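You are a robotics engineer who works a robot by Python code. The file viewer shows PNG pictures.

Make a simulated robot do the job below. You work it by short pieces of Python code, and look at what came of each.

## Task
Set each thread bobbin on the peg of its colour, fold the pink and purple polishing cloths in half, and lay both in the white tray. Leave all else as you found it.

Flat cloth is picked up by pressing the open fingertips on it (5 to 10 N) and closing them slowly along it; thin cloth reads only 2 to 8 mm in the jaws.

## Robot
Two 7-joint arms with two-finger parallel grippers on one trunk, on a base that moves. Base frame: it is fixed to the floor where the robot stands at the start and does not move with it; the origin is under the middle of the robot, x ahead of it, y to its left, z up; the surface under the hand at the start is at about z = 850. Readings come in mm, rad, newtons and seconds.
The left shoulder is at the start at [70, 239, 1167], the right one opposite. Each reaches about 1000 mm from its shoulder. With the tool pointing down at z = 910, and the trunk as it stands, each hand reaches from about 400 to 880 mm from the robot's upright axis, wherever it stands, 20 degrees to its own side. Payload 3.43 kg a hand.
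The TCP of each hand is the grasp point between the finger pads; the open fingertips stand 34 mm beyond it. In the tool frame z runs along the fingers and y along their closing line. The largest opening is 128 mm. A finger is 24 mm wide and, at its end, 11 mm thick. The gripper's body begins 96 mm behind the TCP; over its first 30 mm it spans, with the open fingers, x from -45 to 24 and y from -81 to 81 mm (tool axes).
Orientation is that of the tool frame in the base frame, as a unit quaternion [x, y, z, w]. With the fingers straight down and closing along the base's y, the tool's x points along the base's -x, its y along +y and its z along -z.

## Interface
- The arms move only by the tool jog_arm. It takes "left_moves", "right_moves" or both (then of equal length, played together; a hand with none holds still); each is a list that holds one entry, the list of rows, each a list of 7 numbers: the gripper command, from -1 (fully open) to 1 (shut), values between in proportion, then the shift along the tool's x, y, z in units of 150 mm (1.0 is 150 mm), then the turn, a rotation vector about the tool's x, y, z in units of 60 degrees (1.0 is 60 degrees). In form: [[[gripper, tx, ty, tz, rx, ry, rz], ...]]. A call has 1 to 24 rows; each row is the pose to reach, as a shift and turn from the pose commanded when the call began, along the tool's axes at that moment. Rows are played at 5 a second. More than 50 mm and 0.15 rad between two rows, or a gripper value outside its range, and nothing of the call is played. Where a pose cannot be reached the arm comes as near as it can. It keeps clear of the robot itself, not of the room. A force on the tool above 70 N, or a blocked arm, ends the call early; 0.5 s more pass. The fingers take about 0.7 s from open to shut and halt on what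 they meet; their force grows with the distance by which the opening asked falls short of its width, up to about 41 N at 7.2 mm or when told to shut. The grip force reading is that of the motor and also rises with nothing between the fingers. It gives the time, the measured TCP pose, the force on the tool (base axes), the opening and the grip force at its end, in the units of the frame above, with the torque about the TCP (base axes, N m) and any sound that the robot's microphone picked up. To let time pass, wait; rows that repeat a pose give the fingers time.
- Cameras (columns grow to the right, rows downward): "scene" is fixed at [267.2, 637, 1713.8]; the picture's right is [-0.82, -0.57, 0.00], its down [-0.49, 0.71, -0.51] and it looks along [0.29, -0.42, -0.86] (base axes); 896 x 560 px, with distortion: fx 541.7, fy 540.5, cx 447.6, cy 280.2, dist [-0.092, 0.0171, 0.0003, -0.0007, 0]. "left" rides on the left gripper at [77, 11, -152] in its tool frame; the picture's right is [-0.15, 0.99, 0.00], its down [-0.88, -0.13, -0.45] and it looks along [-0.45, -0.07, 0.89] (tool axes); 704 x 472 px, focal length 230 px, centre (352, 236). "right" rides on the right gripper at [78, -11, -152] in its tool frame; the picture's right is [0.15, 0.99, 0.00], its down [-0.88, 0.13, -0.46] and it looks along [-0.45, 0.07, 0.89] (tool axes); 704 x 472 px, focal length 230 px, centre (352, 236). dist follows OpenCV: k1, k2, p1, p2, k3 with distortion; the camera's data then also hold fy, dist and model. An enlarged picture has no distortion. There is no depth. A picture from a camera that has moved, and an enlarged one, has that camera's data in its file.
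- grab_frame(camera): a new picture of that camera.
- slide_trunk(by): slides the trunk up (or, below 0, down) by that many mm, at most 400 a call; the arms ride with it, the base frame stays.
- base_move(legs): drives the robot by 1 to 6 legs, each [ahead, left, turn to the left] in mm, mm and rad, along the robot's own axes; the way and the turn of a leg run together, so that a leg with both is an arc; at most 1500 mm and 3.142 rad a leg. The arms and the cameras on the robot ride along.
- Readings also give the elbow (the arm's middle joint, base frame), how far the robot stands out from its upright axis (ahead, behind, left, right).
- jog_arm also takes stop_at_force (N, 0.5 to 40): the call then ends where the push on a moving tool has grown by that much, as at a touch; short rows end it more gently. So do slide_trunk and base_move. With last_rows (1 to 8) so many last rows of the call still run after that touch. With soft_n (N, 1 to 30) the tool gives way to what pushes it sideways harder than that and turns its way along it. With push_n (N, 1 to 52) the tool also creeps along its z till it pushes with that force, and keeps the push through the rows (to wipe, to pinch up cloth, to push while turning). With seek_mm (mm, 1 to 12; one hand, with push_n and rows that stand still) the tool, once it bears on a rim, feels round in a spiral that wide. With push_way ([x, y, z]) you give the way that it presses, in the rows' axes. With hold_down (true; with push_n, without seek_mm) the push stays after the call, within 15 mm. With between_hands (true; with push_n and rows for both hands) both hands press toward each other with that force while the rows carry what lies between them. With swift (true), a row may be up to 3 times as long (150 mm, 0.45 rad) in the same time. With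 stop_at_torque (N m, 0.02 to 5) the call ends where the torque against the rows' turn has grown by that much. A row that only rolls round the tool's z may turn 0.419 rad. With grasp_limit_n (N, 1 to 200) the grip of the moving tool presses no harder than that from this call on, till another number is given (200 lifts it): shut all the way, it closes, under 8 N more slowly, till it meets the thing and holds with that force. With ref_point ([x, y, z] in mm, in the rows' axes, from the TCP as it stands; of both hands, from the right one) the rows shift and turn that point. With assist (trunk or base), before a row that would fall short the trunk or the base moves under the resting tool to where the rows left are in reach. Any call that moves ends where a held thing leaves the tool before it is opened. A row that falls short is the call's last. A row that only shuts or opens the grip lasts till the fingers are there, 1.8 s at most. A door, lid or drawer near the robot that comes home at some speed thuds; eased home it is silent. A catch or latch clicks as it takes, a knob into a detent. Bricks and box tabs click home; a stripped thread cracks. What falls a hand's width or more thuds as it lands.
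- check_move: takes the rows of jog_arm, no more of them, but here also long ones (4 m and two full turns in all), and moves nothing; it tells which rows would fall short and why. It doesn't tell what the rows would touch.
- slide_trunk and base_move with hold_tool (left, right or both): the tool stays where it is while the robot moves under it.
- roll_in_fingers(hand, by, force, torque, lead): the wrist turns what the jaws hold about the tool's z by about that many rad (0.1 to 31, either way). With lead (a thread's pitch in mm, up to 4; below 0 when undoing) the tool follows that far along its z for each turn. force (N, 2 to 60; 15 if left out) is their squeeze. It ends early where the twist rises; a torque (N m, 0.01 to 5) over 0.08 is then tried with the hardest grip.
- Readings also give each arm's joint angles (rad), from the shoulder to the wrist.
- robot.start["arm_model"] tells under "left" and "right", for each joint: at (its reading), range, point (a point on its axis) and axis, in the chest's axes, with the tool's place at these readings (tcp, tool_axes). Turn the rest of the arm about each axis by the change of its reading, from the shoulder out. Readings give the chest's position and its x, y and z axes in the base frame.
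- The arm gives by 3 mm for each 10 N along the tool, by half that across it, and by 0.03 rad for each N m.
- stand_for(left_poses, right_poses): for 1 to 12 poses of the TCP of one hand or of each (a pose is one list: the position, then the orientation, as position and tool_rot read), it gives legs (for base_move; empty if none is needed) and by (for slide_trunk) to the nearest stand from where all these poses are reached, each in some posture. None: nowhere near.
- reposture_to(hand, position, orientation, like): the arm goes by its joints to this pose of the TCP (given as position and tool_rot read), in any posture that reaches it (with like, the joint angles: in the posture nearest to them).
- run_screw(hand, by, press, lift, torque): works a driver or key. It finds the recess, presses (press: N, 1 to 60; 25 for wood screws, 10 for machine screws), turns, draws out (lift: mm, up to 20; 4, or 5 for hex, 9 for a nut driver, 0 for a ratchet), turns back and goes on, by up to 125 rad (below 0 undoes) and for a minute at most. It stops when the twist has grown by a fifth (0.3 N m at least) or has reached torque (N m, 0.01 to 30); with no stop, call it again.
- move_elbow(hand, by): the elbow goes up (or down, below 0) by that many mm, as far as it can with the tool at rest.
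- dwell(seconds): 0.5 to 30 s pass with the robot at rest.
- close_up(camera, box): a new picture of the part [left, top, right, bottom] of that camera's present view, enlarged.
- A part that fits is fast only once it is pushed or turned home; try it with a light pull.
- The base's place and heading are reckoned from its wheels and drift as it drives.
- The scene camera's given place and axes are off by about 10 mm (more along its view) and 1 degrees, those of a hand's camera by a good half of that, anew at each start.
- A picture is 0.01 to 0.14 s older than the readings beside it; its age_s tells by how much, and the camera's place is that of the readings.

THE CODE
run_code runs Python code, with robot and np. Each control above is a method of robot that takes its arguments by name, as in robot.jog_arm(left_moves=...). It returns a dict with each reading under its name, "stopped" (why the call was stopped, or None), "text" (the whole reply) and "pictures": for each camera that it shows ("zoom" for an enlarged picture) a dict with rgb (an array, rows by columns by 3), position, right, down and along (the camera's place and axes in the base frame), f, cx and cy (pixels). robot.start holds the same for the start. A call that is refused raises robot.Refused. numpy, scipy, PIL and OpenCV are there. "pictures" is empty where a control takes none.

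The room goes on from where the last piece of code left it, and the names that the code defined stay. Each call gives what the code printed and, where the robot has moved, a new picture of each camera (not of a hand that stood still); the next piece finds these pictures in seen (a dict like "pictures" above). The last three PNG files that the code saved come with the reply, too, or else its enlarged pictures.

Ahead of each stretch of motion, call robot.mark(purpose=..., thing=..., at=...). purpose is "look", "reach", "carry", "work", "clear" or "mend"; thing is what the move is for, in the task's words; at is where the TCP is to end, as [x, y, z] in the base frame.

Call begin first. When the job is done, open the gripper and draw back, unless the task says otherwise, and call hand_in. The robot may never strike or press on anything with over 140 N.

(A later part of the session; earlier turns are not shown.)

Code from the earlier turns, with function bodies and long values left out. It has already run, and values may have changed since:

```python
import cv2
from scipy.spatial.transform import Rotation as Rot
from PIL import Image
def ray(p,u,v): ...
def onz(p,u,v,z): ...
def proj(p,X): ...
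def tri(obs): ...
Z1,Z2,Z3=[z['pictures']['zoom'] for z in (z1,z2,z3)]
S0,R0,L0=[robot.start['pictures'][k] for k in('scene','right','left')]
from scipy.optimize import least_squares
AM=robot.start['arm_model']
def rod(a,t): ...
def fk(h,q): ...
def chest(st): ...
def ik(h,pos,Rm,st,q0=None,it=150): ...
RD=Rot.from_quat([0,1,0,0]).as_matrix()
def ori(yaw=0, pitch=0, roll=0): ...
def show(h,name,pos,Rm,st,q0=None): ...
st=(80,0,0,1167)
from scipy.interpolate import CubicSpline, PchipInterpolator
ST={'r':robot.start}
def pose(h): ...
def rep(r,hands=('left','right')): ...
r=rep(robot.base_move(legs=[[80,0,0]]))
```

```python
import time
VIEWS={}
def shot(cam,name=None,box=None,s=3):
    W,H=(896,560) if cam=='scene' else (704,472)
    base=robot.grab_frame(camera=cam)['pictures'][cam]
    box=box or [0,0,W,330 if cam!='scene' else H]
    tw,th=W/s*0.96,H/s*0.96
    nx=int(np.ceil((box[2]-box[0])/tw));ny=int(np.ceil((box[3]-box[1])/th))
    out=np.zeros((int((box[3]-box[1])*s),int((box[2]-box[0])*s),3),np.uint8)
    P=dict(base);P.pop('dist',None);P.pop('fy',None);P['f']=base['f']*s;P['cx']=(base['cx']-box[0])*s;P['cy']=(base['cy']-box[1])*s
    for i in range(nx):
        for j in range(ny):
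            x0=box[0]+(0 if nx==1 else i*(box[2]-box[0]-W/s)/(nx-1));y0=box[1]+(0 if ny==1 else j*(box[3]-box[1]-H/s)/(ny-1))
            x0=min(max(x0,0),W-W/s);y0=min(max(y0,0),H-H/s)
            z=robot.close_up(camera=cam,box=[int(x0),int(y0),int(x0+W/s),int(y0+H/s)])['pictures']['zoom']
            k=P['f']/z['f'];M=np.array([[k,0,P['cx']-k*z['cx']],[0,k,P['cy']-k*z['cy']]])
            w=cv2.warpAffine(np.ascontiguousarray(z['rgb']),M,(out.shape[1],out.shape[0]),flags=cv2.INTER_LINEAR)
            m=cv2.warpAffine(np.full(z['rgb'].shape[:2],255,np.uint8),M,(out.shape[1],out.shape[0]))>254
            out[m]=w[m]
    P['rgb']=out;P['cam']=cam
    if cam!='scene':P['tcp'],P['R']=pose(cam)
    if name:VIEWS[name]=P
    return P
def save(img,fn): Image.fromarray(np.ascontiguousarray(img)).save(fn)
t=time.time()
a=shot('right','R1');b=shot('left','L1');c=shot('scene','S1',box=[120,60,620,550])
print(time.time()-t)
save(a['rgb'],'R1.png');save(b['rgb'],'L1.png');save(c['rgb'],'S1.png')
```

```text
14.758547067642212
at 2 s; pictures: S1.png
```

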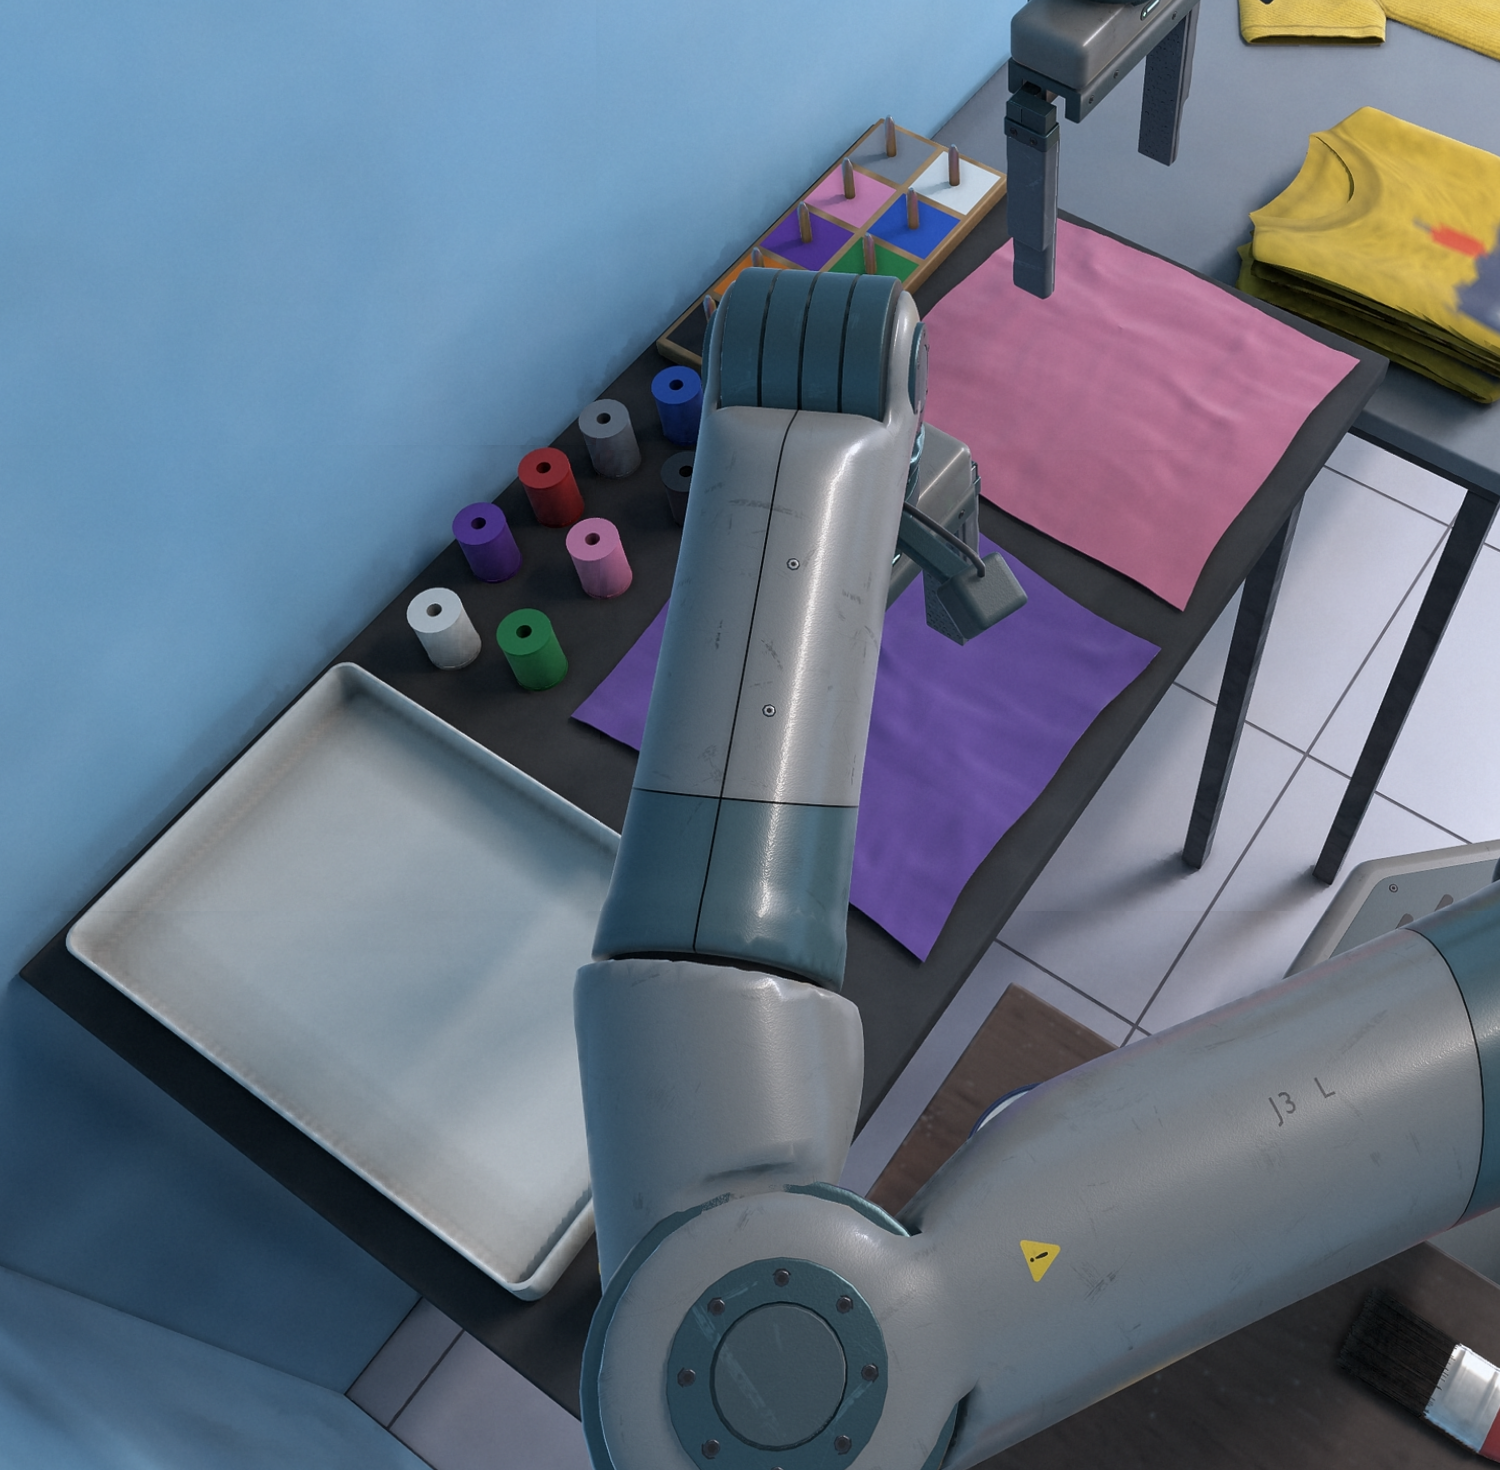

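```python
GW={'left':128.,'right':128.}
def gcmd(w): return float(np.clip(1-2*w/128.,-1,1))
def mkpath(h,wps,n=None,step=44.,rstep=0.13,ease=True):
    # wps: list of (pos,R,width); None keeps the previous value. Returns sampled poses on a smooth curve.
    p0,R0_=pose(h);P=[p0];Rs=[R0_];Wd=[GW[h]]
    for p,R,w in wps:
        P.append(P[-1] if p is None else np.array(p,float));Rs.append(Rs[-1] if R is None else R);Wd.append(Wd[-1] if w is None else w)
    P=np.array(P);rv=np.array([Rot.from_matrix(R@R0_.T).as_rotvec() for R in Rs])
    d=[max(np.linalg.norm(P[i+1]-P[i])/step,np.linalg.norm(rv[i+1]-rv[i])/rstep,1e-3) for i in range(len(P)-1)]
    s=np.r_[0,np.cumsum(d)];f=PchipInterpolator(s,np.c_[P,rv,Wd])
    ss=np.linspace(0,s[-1],600);X=f(ss)
    L=np.r_[0,np.cumsum(np.maximum(np.maximum(np.linalg.norm(np.diff(X[:,:3],axis=0),axis=1)/step,np.linalg.norm(np.diff(X[:,3:6],axis=0),axis=1)/rstep),1e-6))]
    def prof(n):
        v=np.ones(n)
        if ease and n>=3: v[0]=.55;v[-1]=.45
        if ease and n>=6: v[1]=.9;v[-2]=.8
        return v
    if n is None:
        n=1
        while prof(n).sum()<L[-1]:n+=1
    v=prof(n);X=f(np.interp(np.cumsum(v)/v.sum()*L[-1],L,ss))
    return [(x[:3],Rot.from_rotvec(x[3:6]).as_matrix()@R0_,x[6]) for x in X]
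def torows(h,path):
    p0,R0_=pose(h)
    return [[gcmd(w),*(R0_.T@(p-p0)/150.).tolist(),*(Rot.from_matrix(R0_.T@R).as_rotvec()/np.radians(60)).tolist()] for p,R,w in path]
def play(left=None,right=None,check=False,**kw):
    a={}
    if left is not None:a['left_moves']=[torows('left',left)]
    if right is not None:a['right_moves']=[torows('right',right)]
    if check:
        r=robot.check_move(**a);print(r['text']);return r
    r=robot.jog_arm(**a,**kw)
    if left is not None:GW['left']=left[-1][2]
    if right is not None:GW['right']=right[-1][2]
    return rep(r,[h for h,x in(('left',left),('right',right)) if x is not None])
def go(left=None,right=None,check=False,step=44.,rstep=0.13,n=None,**kw):
    ps={h:mkpath(h,w,step=step,rstep=rstep,n=n) for h,w in(('left',left),('right',right)) if w is not None}
    n=max(len(p) for p in ps.values())
    ps={h:mkpath(h,w,n=n,step=step,rstep=rstep) for h,w in(('left',left),('right',right)) if w is not None}
    return play(check=check,**ps,**kw)
OB=ori(0,20)
Lw=[([715,305,1010],OB,90)];Rw=[([680,-350,1030],ori(0,0),None)]
go(left=Lw,right=Rw,check=True)
robot.mark(purpose='reach',thing='pink bobbin',at=[715,305,1010])
r=go(left=Lw,right=Rw)
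b=shot('left','L2');a=shot('right','R2')
save(b['rgb'][300:,400:1700],'L2.png')
```

```text
every row is in reach
t 5.2 stopped None
  left [714.4, 303.4, 1011.4] [0.001, 0.985, 0.002, 0.173] F [-0.7, -0.3, 0.8] w 89.1 gf 0.1 elb [423.0, 569.0, 1204.0]
  right [679.8, -351.1, 1030.3] [0.0, 1.0, -0.001, -0.001] F [0.3, -0.3, -0.2] w 128.1 gf 0.1 elb [424.0, -567.0, 1200.0]
at 5 s; pictures: scene, right, left, L2.png
```

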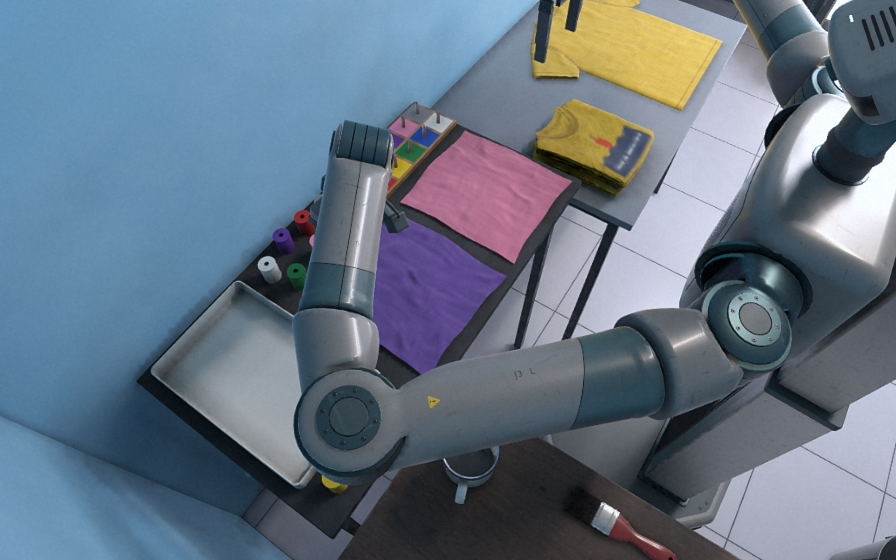

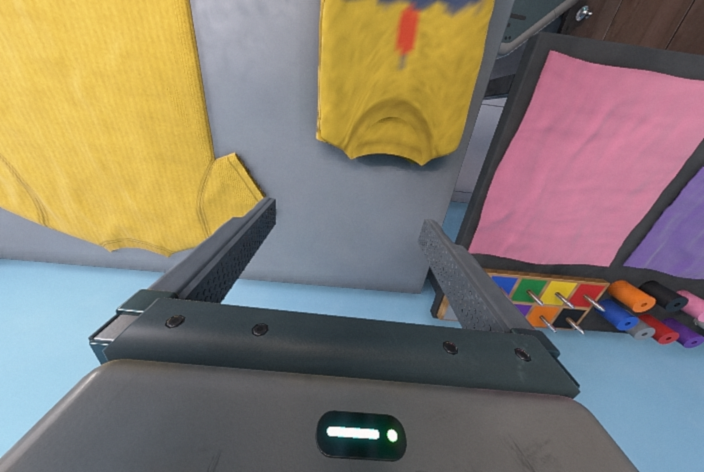

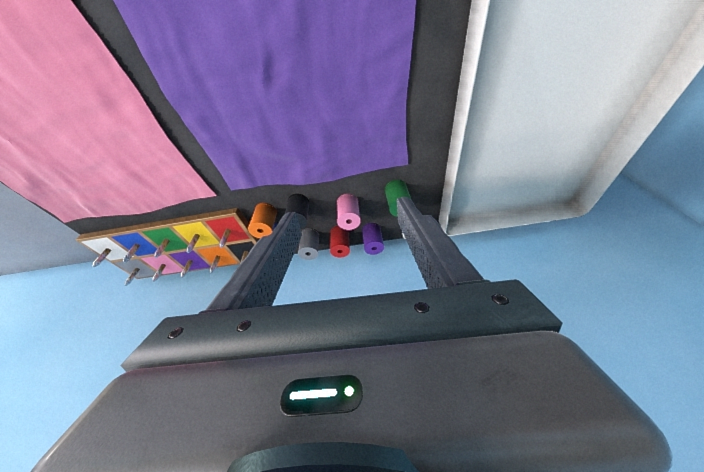

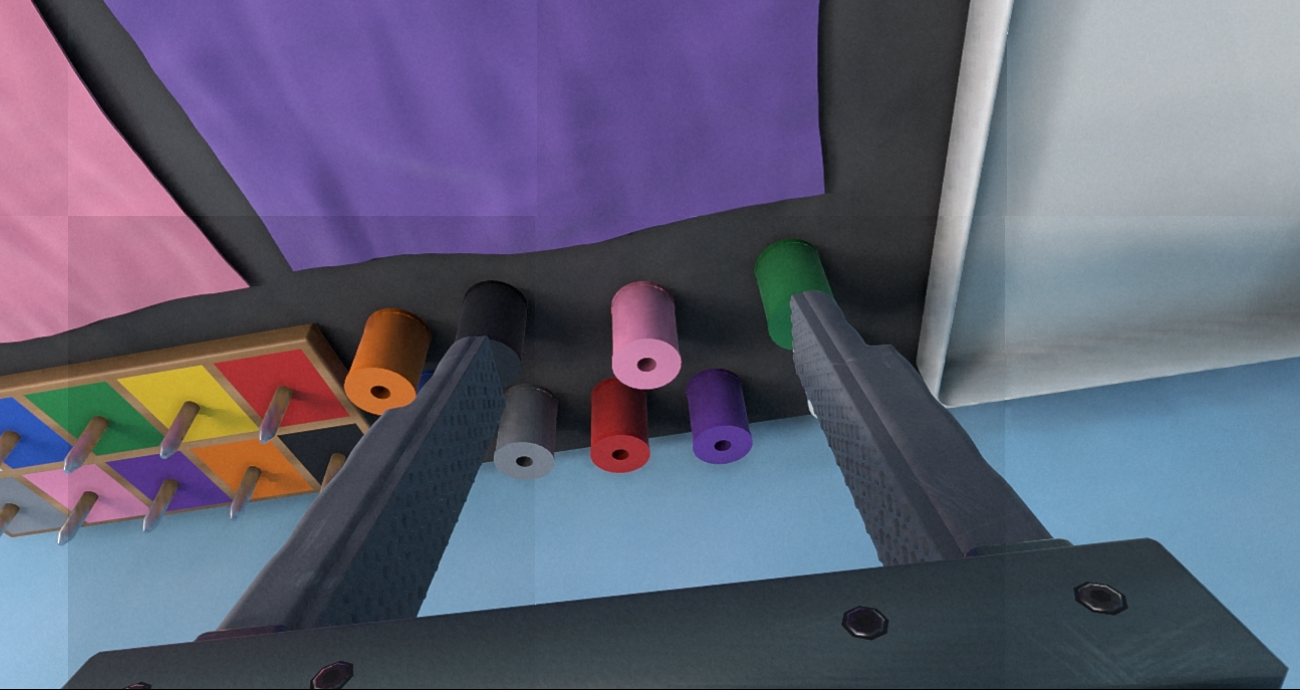

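```python
for n,v in (('Z1',Z1),('Z2',Z2),('Z3',Z3)): v['cam']='scene';VIEWS[n]=v
L2=VIEWS['L2']
m={'pink':((444,294),(646,364)),'orange':((649,106),(380,392)),'grey':((460,117),(524,461)),'red':((372,189),(620,454)),'purple':((276,271),(723,445))}
for n,(a,b) in m.items(): print(n,tri([(Z2,*a),(L2,b[0]+400,b[1]+300)]))
save(VIEWS['R1']['rgb'][700:,750:1750],'a.png');save(VIEWS['R2']['rgb'][650:,1250:],'b.png');save(L2['rgb'][550:900,200:900].repeat(2,0).repeat(2,1),'c.png')
```

```text
pink (array([796.9, 296.3, 894.9]), [7.6, 7.6])
orange (array([744. , 208.4, 956.4]), [2.2, 2.2])
grey (array([835.7, 231.6, 914.3]), [5.4, 5.4])
red (array([851.2, 275.5, 902.4]), [6.6, 6.6])
purple (array([862.3, 327.2, 894.4]), [7.3, 7.3])
at 5 s; pictures: a.png, b.png, c.png
```

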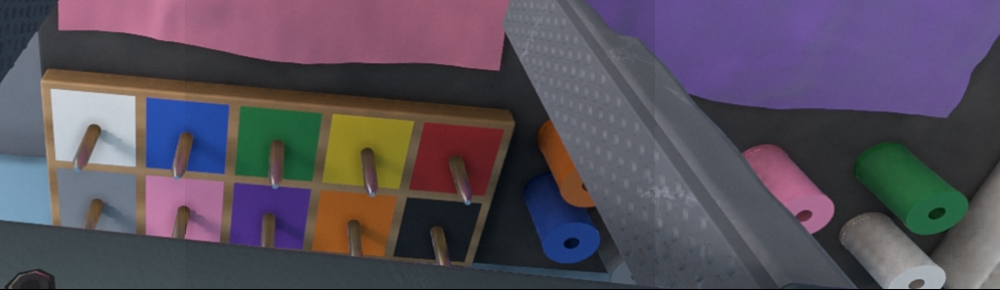

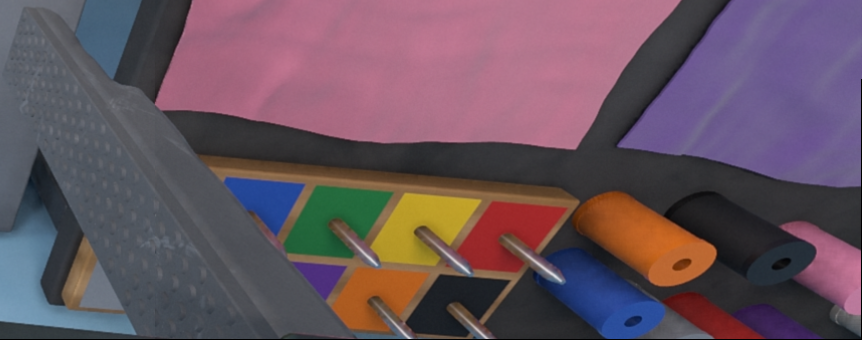

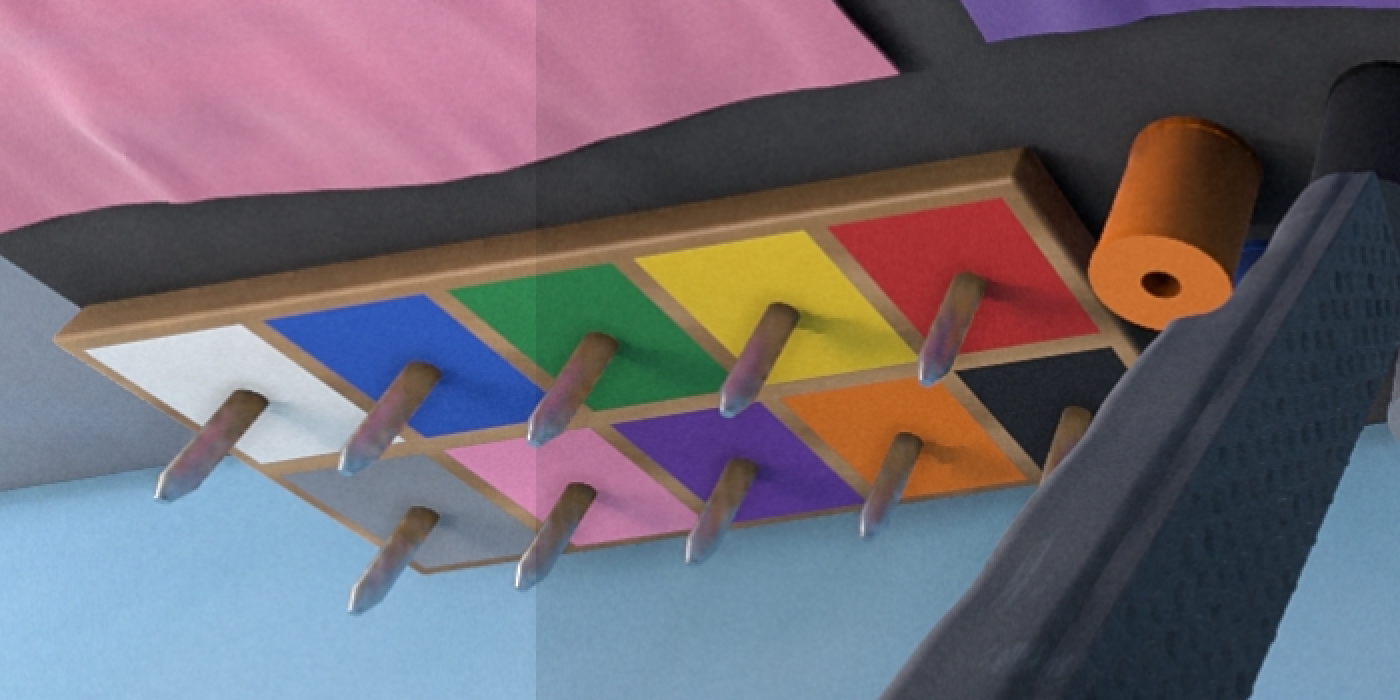

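```python
PEG={'white':(0,0),'blue':(0,1),'green':(0,2),'yellow':(0,3),'red':(0,4),'grey':(1,0),'pink':(1,1),'purple':(1,2),'orange':(1,3),'black':(1,4)}
OBS=[]  # view, key, u, v, sigma(px)
def addsq(view,d,tf=lambda x,y:(x,y),sig=1.5):
    for c,dd in d.items():
        for k,(x,y) in dd.items():
            OBS.append([view,('sq',c,-1 if k[0]=='n' else 1,-1 if k[1]=='r' else 1),*tf(x,y),sig])
def addp(view,kind,d,tf=lambda x,y:(x,y),sig=1.5):
    for c,(x,y) in d.items(): OBS.append([view,(kind,c),*tf(x,y),sig])
def hole(P,u,v,rad):
    im=P['rgb'].astype(float);R_=int(rad*2.2)+2;x0,y0=int(round(u))-R_,int(round(v))-R_
    w=cv2.GaussianBlur(im[y0:y0+2*R_+1,x0:x0+2*R_+1],(0,0),0.8);yy,xx=np.mgrid[:w.shape[0],:w.shape[1]]
    rr=np.hypot(xx-(u-x0),yy-(v-y0));col=np.median(w[(rr>rad*1.4)&(rr<rad*1.9)],axis=0)
    d=np.linalg.norm(w-col,axis=2);th=0.45*np.percentile(d[rr<rad*.7],35)
    m=((d>th)&(rr<rad*1.6)).astype(np.uint8);n,lab=cv2.connectedComponents(m);l=np.bincount(lab[(rr<rad*.7)&(lab>0)]).argmax()
    c=max(cv2.findContours((lab==l).astype(np.uint8),cv2.RETR_EXTERNAL,cv2.CHAIN_APPROX_NONE)[0],key=len)
    M=cv2.moments(cv2.convexHull(c));return x0+M['m10']/M['m00'],y0+M['m01']/M['m00']
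def addh(view,d,rad,tf=lambda x,y:(x,y),sig=0.8):
    for c,(x,y) in d.items():
        u,v=tf(x,y)
        try:
            uu,vv=hole(VIEWS[view],u,v,rad)
            if np.hypot(uu-u,vv-v)>3: print('far',view,c,u,v,uu,vv);uu,vv=u,v
        except Exception as e: print('fail',view,c);uu,vv=u,v
        OBS.append([view,('hole',c),uu,vv,sig])
tc=lambda x,y:(200+x/2-.25,550+y/2-.25)
addsq('L2',dict(white=dict(nr=(86,350),nl=(243,323)),blue=dict(nr=(265,321),nl=(425,294),fr=(423,437)),green=dict(nr=(448,291),nl=(613,263),fr=(594,411)),yellow=dict(nr=(635,259),nl=(805,230),fl=(914,362)),red=dict(nr=(828,227),nl=(1002,198),fl=(1098,333)),black=dict(nr=(957,372),nl=(1114,348)),orange=dict(nr=(783,398),fl=(1027,480)),purple=dict(nr=(613,424)),pink=dict(nr=(445,450))),tc,1.)
addp('L2','tip',dict(white=(159,498),blue=(344,471),green=(533,443),yellow=(726,414),red=(925,383),grey=(352,611),pink=(518,587),purple=(690,561),orange=(865,535)),tc)
addsq('Z1',dict(red=dict(nl=(359,493),nr=(415,427),fl=(262,446)),yellow=dict(nl=(424,417),nr=(482,353),fl=(334,373)),green=dict(nl=(491,344),nr=(546,281),fl=(403,301)),blue=dict(nl=(556,273),nr=(611,213),fl=(471,231)),white=dict(nl=(619,205),nr=(672,149),fl=(534,165),fr=(586,110)),black=dict(nl=(251,439),nr=(314,375),fl=(163,394)),orange=dict(nl=(322,367),nr=(384,303),fl=(236,326)),purple=dict(nl=(392,295),nr=(450,234),fl=(307,256)),pink=dict(nl=(459,226),nr=(514,169),fl=(375,189))))
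addp('Z1','tip',dict(black=(226,330),red=(329,382),orange=(300,257),yellow=(402,307),purple=(371,188),green=(471,236),pink=(438,122),blue=(537,167),grey=(503,56),white=(601,100)),sig=2)
ta=lambda x,y:(750+x,700+y);tb=lambda x,y:(1250+x,650+y)
addsq('R1',dict(white=dict(nr=(52,89),nl=(136,96),fl=(137,169),fr=(55,160)),blue=dict(nr=(146,97),nl=(229,105),fl=(225,174),fr=(146,168)),green=dict(nr=(240,106),nl=(322,113),fl=(313,181),fr=(234,175)),yellow=dict(nr=(333,114),nl=(414,121),fl=(402,189),fr=(323,182)),red=dict(nr=(424,122),nl=(503,129),fl=(486,196),fr=(409,189))),ta)
addsq('R2',dict(blue=dict(nl=(304,184)),green=dict(nr=(316,185),nl=(392,192),fr=(284,253)),yellow=dict(nr=(404,193),nl=(479,200)),red=dict(nr=(492,201),nl=(566,208),fl=(520,272)),orange=dict(nr=(357,267),nl=(430,273)),black=dict(nr=(441,274),nl=(511,280))),tb)
addp('R2','tip',dict(green=(379,265),yellow=(471,274),red=(563,281)),tb,2)
addh('R1',dict(blue=(571,243),green=(936,213)),7,ta);addp('R1','hole',dict(white=(917,285),pink=(805,215)),ta)
addh('R2',dict(orange=(682,264),black=(786,263),blue=(633,321)),8,tb)
addh('L2',dict(pink=(646,364),orange=(380,392),grey=(524,461),red=(620,454),purple=(723,445)),8,lambda x,y:(x+400,y+300))
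addh('Z2',dict(white=(210,399),green=(343,431),purple=(276,271),pink=(444,294),red=(372,189),grey=(460,117),black=(583,194),blue=(568,67),orange=(649,106)),10)
addh('Z3',dict(yellow=(585,426)),6)
addp('R2','pt',dict(pk_fr=(156,107),pk_fl=(577,149),pu_fr=(617,146)),tb)
addp('L2','pt',dict(pk_fl=(249,287),pu_fr=(294,270),pu_fl=(825,193)),lambda x,y:(x+400,y+300))
addp('Z1','pt',dict(pk_fr=(727,194),pk_fl=(429,527)));addp('Z2','pt',dict(pu_fr=(786,168),pu_fl=(413,557),pk_fl=(811,126)))
addp('S1','pt',dict(pk_nr=(1359,360),pk_nl=(1183,610),pu_nr=(1161,649),pu_nl=(923,961),pu_fl=(571,716)))
addp('R1','pt',dict(pk_fr=(58,30),pk_fl=(500,70),pu_fl=(948,117)),ta)
def crops(items,fn,R_=30,k=4):
    tiles=[]
    for P,u,v in items:
        M=np.array([[k,0,k*(R_-u)],[0,k,k*(R_-v)]],float);t=cv2.warpAffine(np.ascontiguousarray(P['rgb']),M,(2*R_*k,2*R_*k),flags=cv2.INTER_CUBIC)
        cv2.drawMarker(t,(R_*k,R_*k),(0,255,0),cv2.MARKER_CROSS,14,1);tiles.append(t)
    while len(tiles)%5:tiles.append(np.zeros_like(tiles[0]))
    save(np.vstack([np.hstack(tiles[i:i+5]) for i in range(0,len(tiles),5)]),fn)
cand=[('R1',259*3,36*3),('R1',472*3,64*3),('R1',504*3,64*3),('R1',691*3,99*3),('L1',25*3,193*3),('L1',179*3,163*3),('L1',198*3,156*3),('L1',378*3,129*3),('L1',388*3,289*3),('L1',571*3,115*3),('R2',551*3,50*3),('L1',260*3,304*3)]
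crops([(VIEWS[a],u,v) for a,u,v in cand],'a.png')
```

```text
far R2 black 2036 913 2031.902027027027 913.0518018018018
at 5 s; pictures: a.png
```

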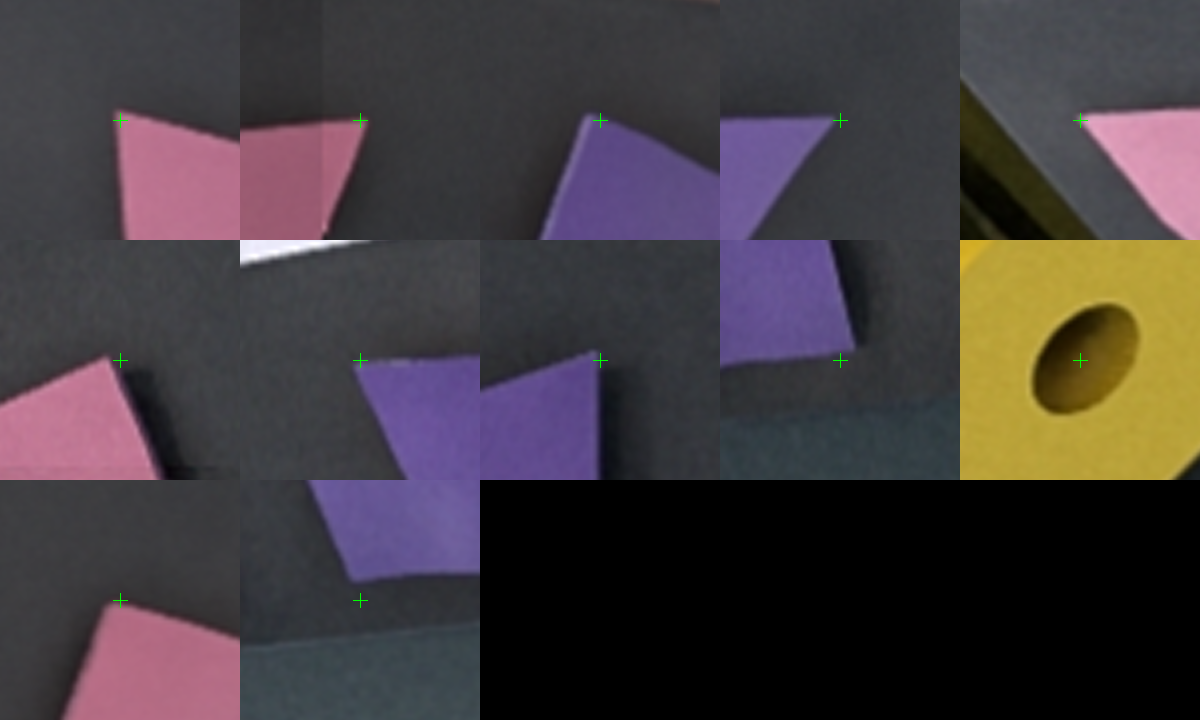

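```python
for (a,u,v),k,(du,dv) in zip(cand,['pk_nr','pk_nl','pu_nr','pu_nl','pk_nr','pk_nl','pu_nr','pu_nl','pu_fl','yellow','pk_nr','pu_fr'],[(-4,-10),(9,-1),(-11,-6),(-4,-3),(0,-5),(-11,-4),(-6,2),(-1,-10),(16,-12),(6,-2),(-12,2),(-6,-19)]):
    OBS.append([a,('hole' if k=='yellow' else 'pt',k),u+du/4,v+dv/4,1.2])
PAR={'left':np.zeros(6),'right':np.zeros(6),'scene':np.zeros(6),'rack':np.array([803,-104,862,0,55,54,47,47,42.]),'hz':np.array([897.])}
BOB=dict(white=(833,395),green=(778,376),purple=(855,333),pink=(790,302),red=(851,279),grey=(847,228),black=(776,230),blue=(826,180),orange=(783,176),yellow=(500,608))
for c,x in BOB.items():PAR[('hole',c)]=np.array(x,float)
for c,x in dict(pk_nr=(490,-150),pk_nl=(486,105),pk_fr=(760,-140),pk_fl=(753,110),pu_nr=(486,135),pu_nl=(486,390),pu_fr=(750,135),pu_fl=(746,386)).items():PAR[('pt',c)]=np.array([*x,852.])
def cor(P,par=None,name=None):
    par=par or PAR;c=par[P['cam']];Q=dict(P);A=np.array([P['right'],P['down'],P['along']],float).T
    pos=np.array(P['position'],float)+A@c[:3];A=A@Rot.from_rotvec(c[3:]/1000).as_matrix()
    if ('v',name) in par:
        e=par[('v',name)];pos=pos+e[:3];A=Rot.from_rotvec(e[3:]/1000).as_matrix()@A
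    Q['position']=pos;Q['right'],Q['down'],Q['along']=A.T;return Q
def peg(c,par=None):
    k=(par or PAR)['rack'];i,j=PEG[c];t=k[3]/1000
    return k[:3]+np.array([[np.cos(t),-np.sin(t),0],[np.sin(t),np.cos(t),0],[0,0,1]])@np.array([i*k[4],j*k[5],0])
def X3(key,par=None):
    par=par or PAR;k=par['rack'];t=k[3]/1000
    if key[0]=='sq':
        a,b=key[2]*k[6]/2,key[3]*k[7]/2;return peg(key[1],par)+[a*np.cos(t)-b*np.sin(t),a*np.sin(t)+b*np.cos(t),0]
    if key[0]=='tip':return peg(key[1],par)+[0,0,k[8]]
    if key[0]=='hole':return np.r_[par[key],par['hz']]
    return par[key]
EXTRA=[]
def BA(verbose=True):
    global PAR
    for o in OBS:
        if VIEWS[o[0]]['cam']!='scene' and ('v',o[0]) not in PAR:PAR[('v',o[0])]=np.zeros(6)
    keys=list(PAR);sz=[len(PAR[k]) for k in keys];ix=np.r_[0,np.cumsum(sz)]
    un=lambda x:{k:x[ix[i]:ix[i+1]] for i,k in enumerate(keys)}
    def res(x):
        par=un(x);C={n:cor(VIEWS[n],par,n) for n in {o[0] for o in OBS}};Xc={k:X3(k,par) for k in {o[1] for o in OBS}}
        r=[(proj(C[v],Xc[k])-(a,b))/s for v,k,a,b,s in OBS]
        r+=[par['left']/[4,4,4,8,8,8],par['right']/[4,4,4,8,8,8],par['scene']/[8,8,14,14,14,14]]
        r+=[par[k]/[.5,.5,.5,1.5,1.5,1.5] for k in keys if k[0]=='v']
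        zs=np.array([par[k][2] for k in keys if k[0]=='pt']);r.append((zs-zs.mean())/1.)
        r+=[np.atleast_1d(f(par)) for f in EXTRA]
        return np.concatenate(r)
    s=least_squares(res,np.concatenate([PAR[k] for k in keys]),loss='soft_l1',f_scale=2.)
    PAR=un(s.x);sd=un(np.sqrt(np.diag(np.linalg.pinv(s.jac.T@s.jac))))
    rr=s.fun[:2*len(OBS)].reshape(-1,2);print('rms',np.sqrt((rr**2).mean()))
    for o,e in zip(OBS,rr):
        if np.linalg.norm(e)>3:print(' outlier',o[:2],e)
    if verbose:
        for k in keys:print(k,PAR[k],'+-',sd[k])
BA()
```

```text
rms 0.6849945451794918
 outlier ['Z1', ('sq', 'red', -1, 1)] [-4.7  0.3]
 outlier ['R2', ('sq', 'green', 1, -1)] [-3.6 -0.9]
left [ 2.9  2.7 -4.3 -0.9  3.9 -6.5] +- [2.9 2.4 2.3 2.7 2.2 2.4]
right [-1.1 -3.  -0.2 -8.7 -0.1  4.1] +- [3.  2.4 2.4 2.8 2.  2.5]
scene [  7.4  -3.1  -8.2  10.9 -15.8  -4.5] +- [3.5 3.4 3.8 2.2 2.8 2.5]
rack [ 833.1 -120.2  860.4   32.7   58.1   54.2   51.2   47.5   35.7] +- [2.5 3.1 2.7 2.9 0.3 0.2 0.3 0.3 0.3]
hz [890.] +- [2.7]
('hole', 'white') [857.8 390.1] +- [2.5 3.2]
('hole', 'green') [801.7 369.7] +- [2.4 3.1]
('hole', 'purple') [882. 327.] +- [2.6 3.1]
('hole', 'pink') [814.2 294.6] +- [2.4 3. ]
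('hole', 'red') [878.9 270.6] +- [2.5 3.1]
('hole', 'grey') [874.5 217.7] +- [2.5 3. ]
('hole', 'black') [800.3 220.5] +- [2.4 3. ]
('hole', 'blue') [854.3 167.8] +- [2.5 3. ]
('hole', 'orange') [809.3 164.2] +- [2.4 3. ]
('hole', 'yellow') [502.3 606.4] +- [2.5 3.5]
('pt', 'pk_nr') [ 500.5 -148.7  849.8] +- [2.5 3.  2.7]
('pt', 'pk_nl') [491.6 103.2 850.5] +- [2.3 2.9 2.8]
('pt', 'pk_fr') [ 772.8 -141.9  851.6] +- [2.6 3.1 2.7]
('pt', 'pk_fl') [764.5 109.3 851.7] +- [2.4 3.  2.7]
('pt', 'pu_nr') [486.7 137.2 853.2] +- [2.3 2.9 2.8]
('pt', 'pu_nl') [487.  389.  851.4] +- [2.4 3.1 2.8]
('pt', 'pu_fr') [760.1 133.8 850.1] +- [2.4 3.  2.8]
('pt', 'pu_fl') [759.6 386.  850.8] +- [2.4 3.1 2.8]
('v', 'L2') [-0.2 -0.2 -0.2  0.1  0.8  0.3] +- [0.5 0.5 0.5 1.3 1.4 1.3]
('v', 'R1') [-0.  -0.  -0.1  0.6 -0.3  0.2] +- [0.5 0.5 0.5 1.3 1.4 1.3]
('v', 'R2') [ 0.   0.   0.1 -0.5  0.1 -0.3] +- [0.5 0.5 0.5 1.3 1.4 1.3]
('v', 'L1') [ 0.2  0.2  0.2 -0.1 -0.9 -0. ] +- [0.5 0.5 0.5 1.3 1.4 1.2]
at 5 s; pictures: none, as the robot has not moved
```

```python
def circle(c,r,n=60): t=np.linspace(0,2*np.pi,n);return np.array(c)+r*np.c_[np.cos(t),np.sin(t),0*t]
def overlay(name,lines,box,k=3,fn=None):
    P=VIEWS[name] if isinstance(name,str) else name;C=cor(P,None,name if isinstance(name,str) else None)
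    im=cv2.resize(np.ascontiguousarray(P['rgb'][box[1]:box[3],box[0]:box[2]]),None,fx=k,fy=k,interpolation=cv2.INTER_CUBIC)
    for L in lines:
        p=np.array([(proj(C,x)-box[:2]+.5)*k-.5 for x in L]);cv2.polylines(im,[np.round(p*16).astype(np.int32)],False,(0,255,0),1,cv2.LINE_AA,4)
    if fn:save(im,fn)
    return im
def fingers(P,w):
    out=[]
    for s in(-1,1):
        T=lambda x,y,z:P['tcp']+P['R']@np.array([x,s*(w/2+y),z])
        out+=[[T(12,0,0),T(12,0,34),T(-12,0,34),T(-12,0,0)],[T(12,0,34),T(12,11,34),T(12,11,0)]]
    return out
ls=fingers(L2,89.1)
for c in('pink','red','purple','orange'):ls+=[circle(X3(('hole',c)),16),circle(X3(('hole',c))-[0,0,40],16)]
overlay('L2',ls,[720,520,1360,820],2,'a.png')
```

```text
at 5 s; pictures: a.png
```

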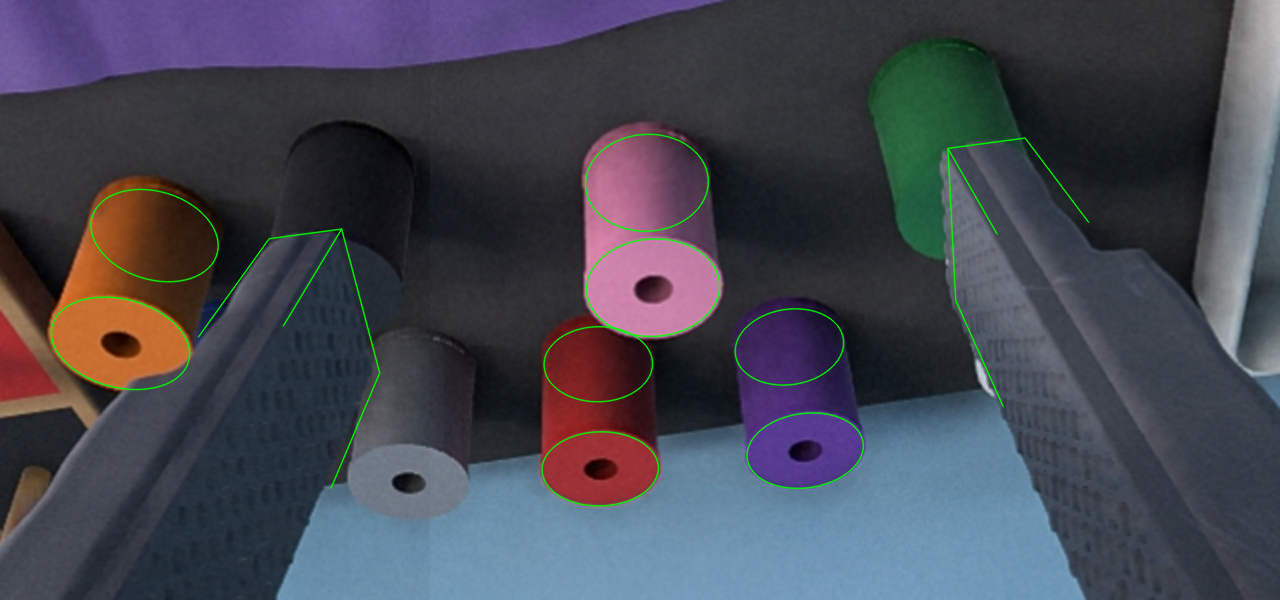

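```python
def fingcon(name,w,pts):
    P=VIEWS[name]
    def f(par):
        C=cor(P,par)
        return np.concatenate([(proj(C,P['tcp']+P['R']@np.array([x,s*w/2,34]))-uv)/2. for x,s,uv in pts])
    return f
EXTRA.append(fingcon('L2',89.1,[(12,-1,np.array([720+342/2,520+229/2])-.25),(12,1,np.array([720+947/2,520+149/2])-.25),(-12,-1,np.array([720+379/2,520+372/2])-.25),(-12,1,np.array([720+954/2,520+301/2])-.25)]))
def gpose(c,R=OB,dz=0):
    return X3(('hole',c))+[0,0,-9+dz]-22*R[:,2]
g=gpose('pink');pre=g-48*OB[:,2]
robot.mark(purpose='reach',thing='pink bobbin',at=g.tolist())
r=go(left=[(pre,OB,52)])
L3=shot('left','L3',box=[100,60,600,330])
ls=fingers(L3,r['left_gripper_width'])
for c in BOB:ls+=[circle(X3(('hole',c)),16.2)]
overlay('L3',ls,[0,0,1500,810],1,'a.png')
for c in BOB:print(c,proj(cor(L3),X3(('hole',c))))
```

```text
t 6.8 stopped None
  left [790.0, 294.9, 946.7] [0.0, 0.985, 0.0, 0.175] F [-0.7, -0.3, 0.6] w 51.9 gf 0.0 elb [463.0, 533.0, 1176.0]
white [1017.1  502.7]
green [977.  387.1]
purple [850.3 564.2]
pink [747.5 448.4]
red [711.4 576.2]
grey [581.5 585.2]
black [518.3 446.1]
blue [440.6 568.8]
orange [369.5 487.8]
yellow [-10924.8  12655. ]
at 7 s; pictures: scene, left, a.png
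```

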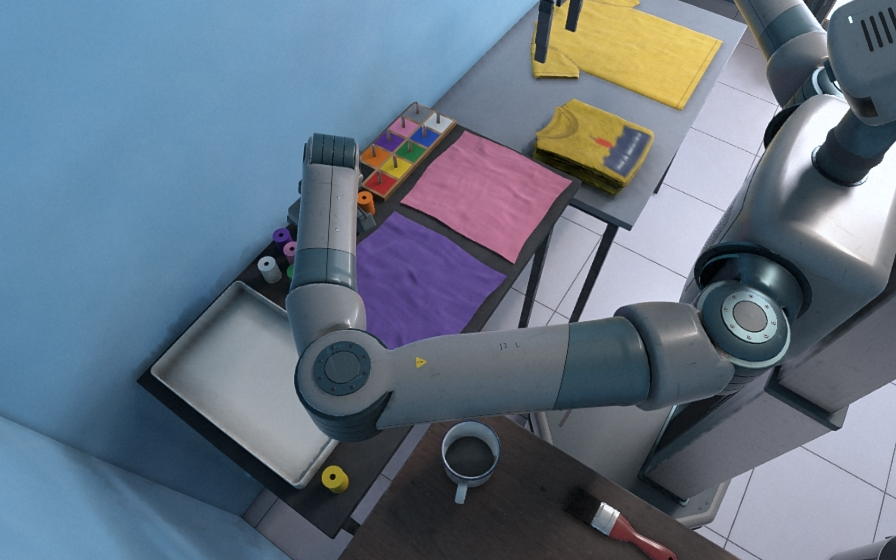

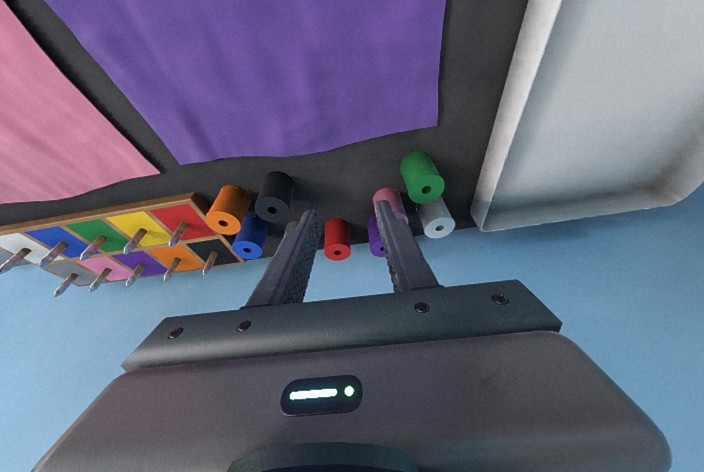

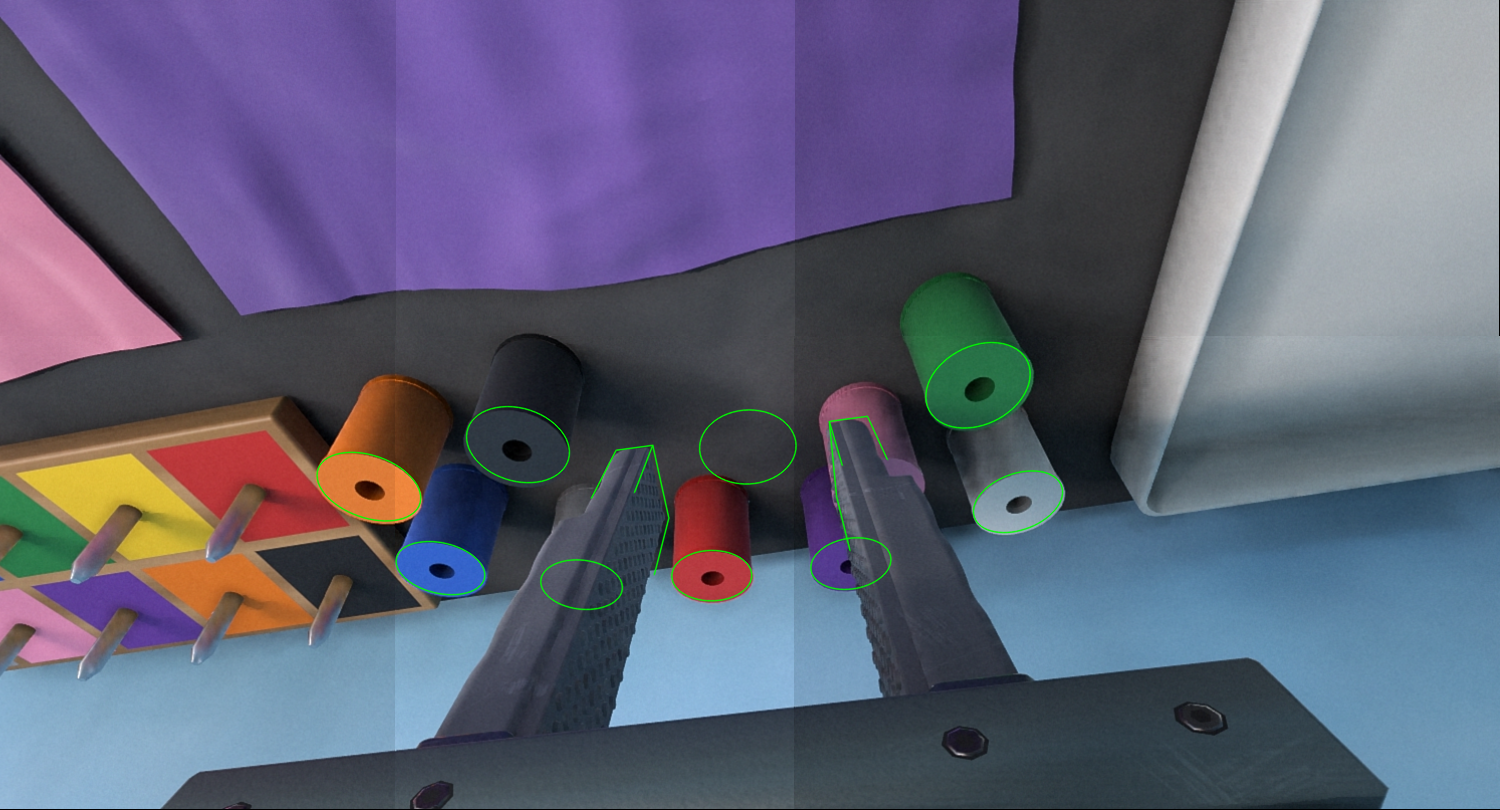

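```python
S3=shot('scene','S3',box=[240,205,340,300],s=6)
save(S3['rgb'],'a.png')
addh('L3',dict(white=(1018,504),green=(979,389),red=(713,578),black=(517,451),blue=(442,571),orange=(370,490)),11)
addp('L3','pt',dict(pk_fl=(182,339),pu_fr=(242,315),pu_fl=(1012,197)))
addsq('L3',dict(yellow=dict(nr=(17,473),nl=(132,454)),red=dict(nr=(148,452),nl=(266,431),fl=(350,526)),black=dict(nr=(255,551),nl=(360,535),fl=(422,607)),orange=dict(nr=(143,569),fl=(303,624)),purple=dict(nr=(36,585))))
addp('L3','tip',dict(yellow=(76,581),red=(213,559),purple=(82,679),orange=(196,661),black=(312,643)))
BA()
```

```text
rms 0.8467258322720683
 outlier ['Z1', ('sq', 'red', -1, 1)] [-4.8  0.3]
 outlier ['R2', ('sq', 'green', 1, -1)] [-3.7 -0.8]
 outlier ['R2', ('hole', 'black')] [-4.  -0.1]
 outlier ['L3', ('sq', 'orange', 1, 1)] [ 8.8 -2.2]
left [ 2.9  2.  -4.8 -2.2  3.6 -6.9] +- [0.5 0.6 1.1 2.2 2.  2. ]
right [-0.9 -3.1 -0.8 -9.1 -0.2  3.7] +- [1.6 1.5 1.4 2.7 1.9 2.2]
scene [  8.4  -3.   -8.2  11.2 -16.4  -4.9] +- [2.7 2.3 2.6 2.1 2.6 2.2]
rack [ 832.8 -120.   861.    32.9   58.1   54.2   51.2   47.5   35.5] +- [1.4 1.4 1.3 2.5 0.2 0.2 0.2 0.2 0.2]
hz [890.6] +- [1.3]
('hole', 'white') [857.  390.1] +- [1.2 0.7]
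('hole', 'green') [801.  369.8] +- [1.1 0.6]
('hole', 'purple') [881.4 327. ] +- [1.3 0.7]
('hole', 'pink') [813.6 294.6] +- [1.1 0.6]
('hole', 'red') [878.3 270.6] +- [1.3 0.7]
('hole', 'grey') [874.  217.7] +- [1.3 0.7]
('hole', 'black') [800.1 219.8] +- [1.1 0.7]
('hole', 'blue') [853.8 167.9] +- [1.2 0.8]
('hole', 'orange') [808.8 164.2] +- [1.1 0.7]
('hole', 'yellow') [501.8 605.9] +- [1.1 1.2]
('pt', 'pk_nr') [ 500.3 -148.7  850.4] +- [1.3 1.4 1.5]
('pt', 'pk_nl') [491.2 103.2 851. ] +- [1.  1.  1.6]
('pt', 'pk_fr') [ 772.6 -141.7  852.2] +- [1.5 1.4 1.5]
('pt', 'pk_fl') [764.2 109.4 852.3] +- [1.1 0.9 1.4]
('pt', 'pu_nr') [486.4 137.1 853.7] +- [1.  1.  1.6]
('pt', 'pu_nl') [486.6 388.8 852. ] +- [0.9 0.8 1.6]
('pt', 'pu_fr') [759.8 133.8 850.9] +- [1.1 0.8 1.4]
('pt', 'pu_fl') [759.3 385.9 851.5] +- [1.1 0.6 1.5]
('v', 'L2') [-0.  -0.2 -0.   0.2  0.5  0.5] +- [0.4 0.4 0.4 1.1 1.2 1.1]
('v', 'R1') [-0.1 -0.1 -0.1  0.6 -0.3  0.3] +- [0.5 0.5 0.5 1.3 1.3 1.2]
('v', 'R2') [ 0.   0.1  0.1 -0.5  0.  -0.4] +- [0.5 0.5 0.5 1.3 1.3 1.2]
('v', 'L1') [ 0.2  0.2  0.3 -0.1 -1.   0.1] +- [0.5 0.5 0.4 1.3 1.4 1.1]
('v', 'L3') [-0.1  0.  -0.2 -0.1  0.4 -0.4] +- [0.4 0.4 0.4 1.2 1.3 1.1]
at 7 s; pictures: a.png
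```

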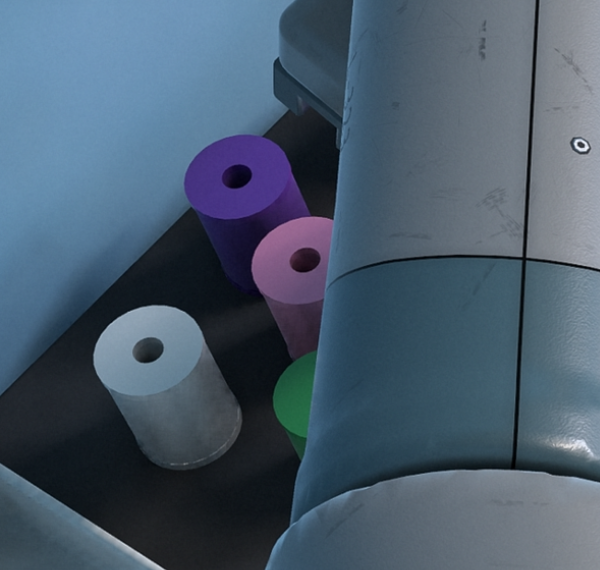

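```python
OBS[:]=[o for o in OBS if not(o[0]=='L3' and o[1]==('sq','orange',1,1)) and not (o[0]=='Z1' and o[1]==('sq','red',-1,1))]
HZ=float(PAR['hz'][0])
for c,uv in dict(white=(148,350),purple=(237,176),pink=(305,259)).items():
    print(c,onz(cor(S3),*hole(S3,*uv,14),HZ),X3(('hole',c)))
POS={c:X3(('hole',c)).copy() for c in BOB}
POS['pink']=onz(cor(S3),*hole(S3,305,259,14),HZ)
def clear(c,yaw,w,others=None,off=0):
    # least gap between the fingers (at the bobbins' top) and the other bobbins
    t=np.radians(yaw);ex=np.array([np.cos(t),np.sin(t)]);ey=np.array([-np.sin(t),np.cos(t)]);best=(99,None)
    for o,p in POS.items():
        if o==c or (others is not None and o not in others):continue
        d=p[:2]-POS[c][:2];a,b=d@ex,abs(d@ey-off)
        da=max(-16.5-a,a-16,0);db=max(w/2-b,b-(w/2+11.5),0)
        best=min(best,(round(np.hypot(da,db)-16.3,1),o))
    return best
for yaw in range(-60,61,15):print(yaw,clear('pink',yaw,42))
overlay('L3',[circle(POS['pink'],16.2),circle(POS['pink']-[0,0,44],16.2)],[700,300,1100,620],3,'a.png');
```

```text
white [856.9 390.2 890.6] [857.  390.1 890.6]
purple [881.3 327.1 890.6] [881.4 327.  890.6]
pink [840.9 338.1 890.6] [813.6 294.6 890.6]
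-60 (np.float64(-2.4), 'purple')
-45 (np.float64(1.7), 'white')
-30 (np.float64(4.3), 'white')
-15 (np.float64(5.6), 'white')
0 (np.float64(3.2), 'white')
15 (np.float64(-0.1), 'green')
30 (np.float64(-2.8), 'purple')
45 (np.float64(-10.1), 'purple')
60 (np.float64(-8.2), 'purple')
at 7 s; pictures: a.png
```

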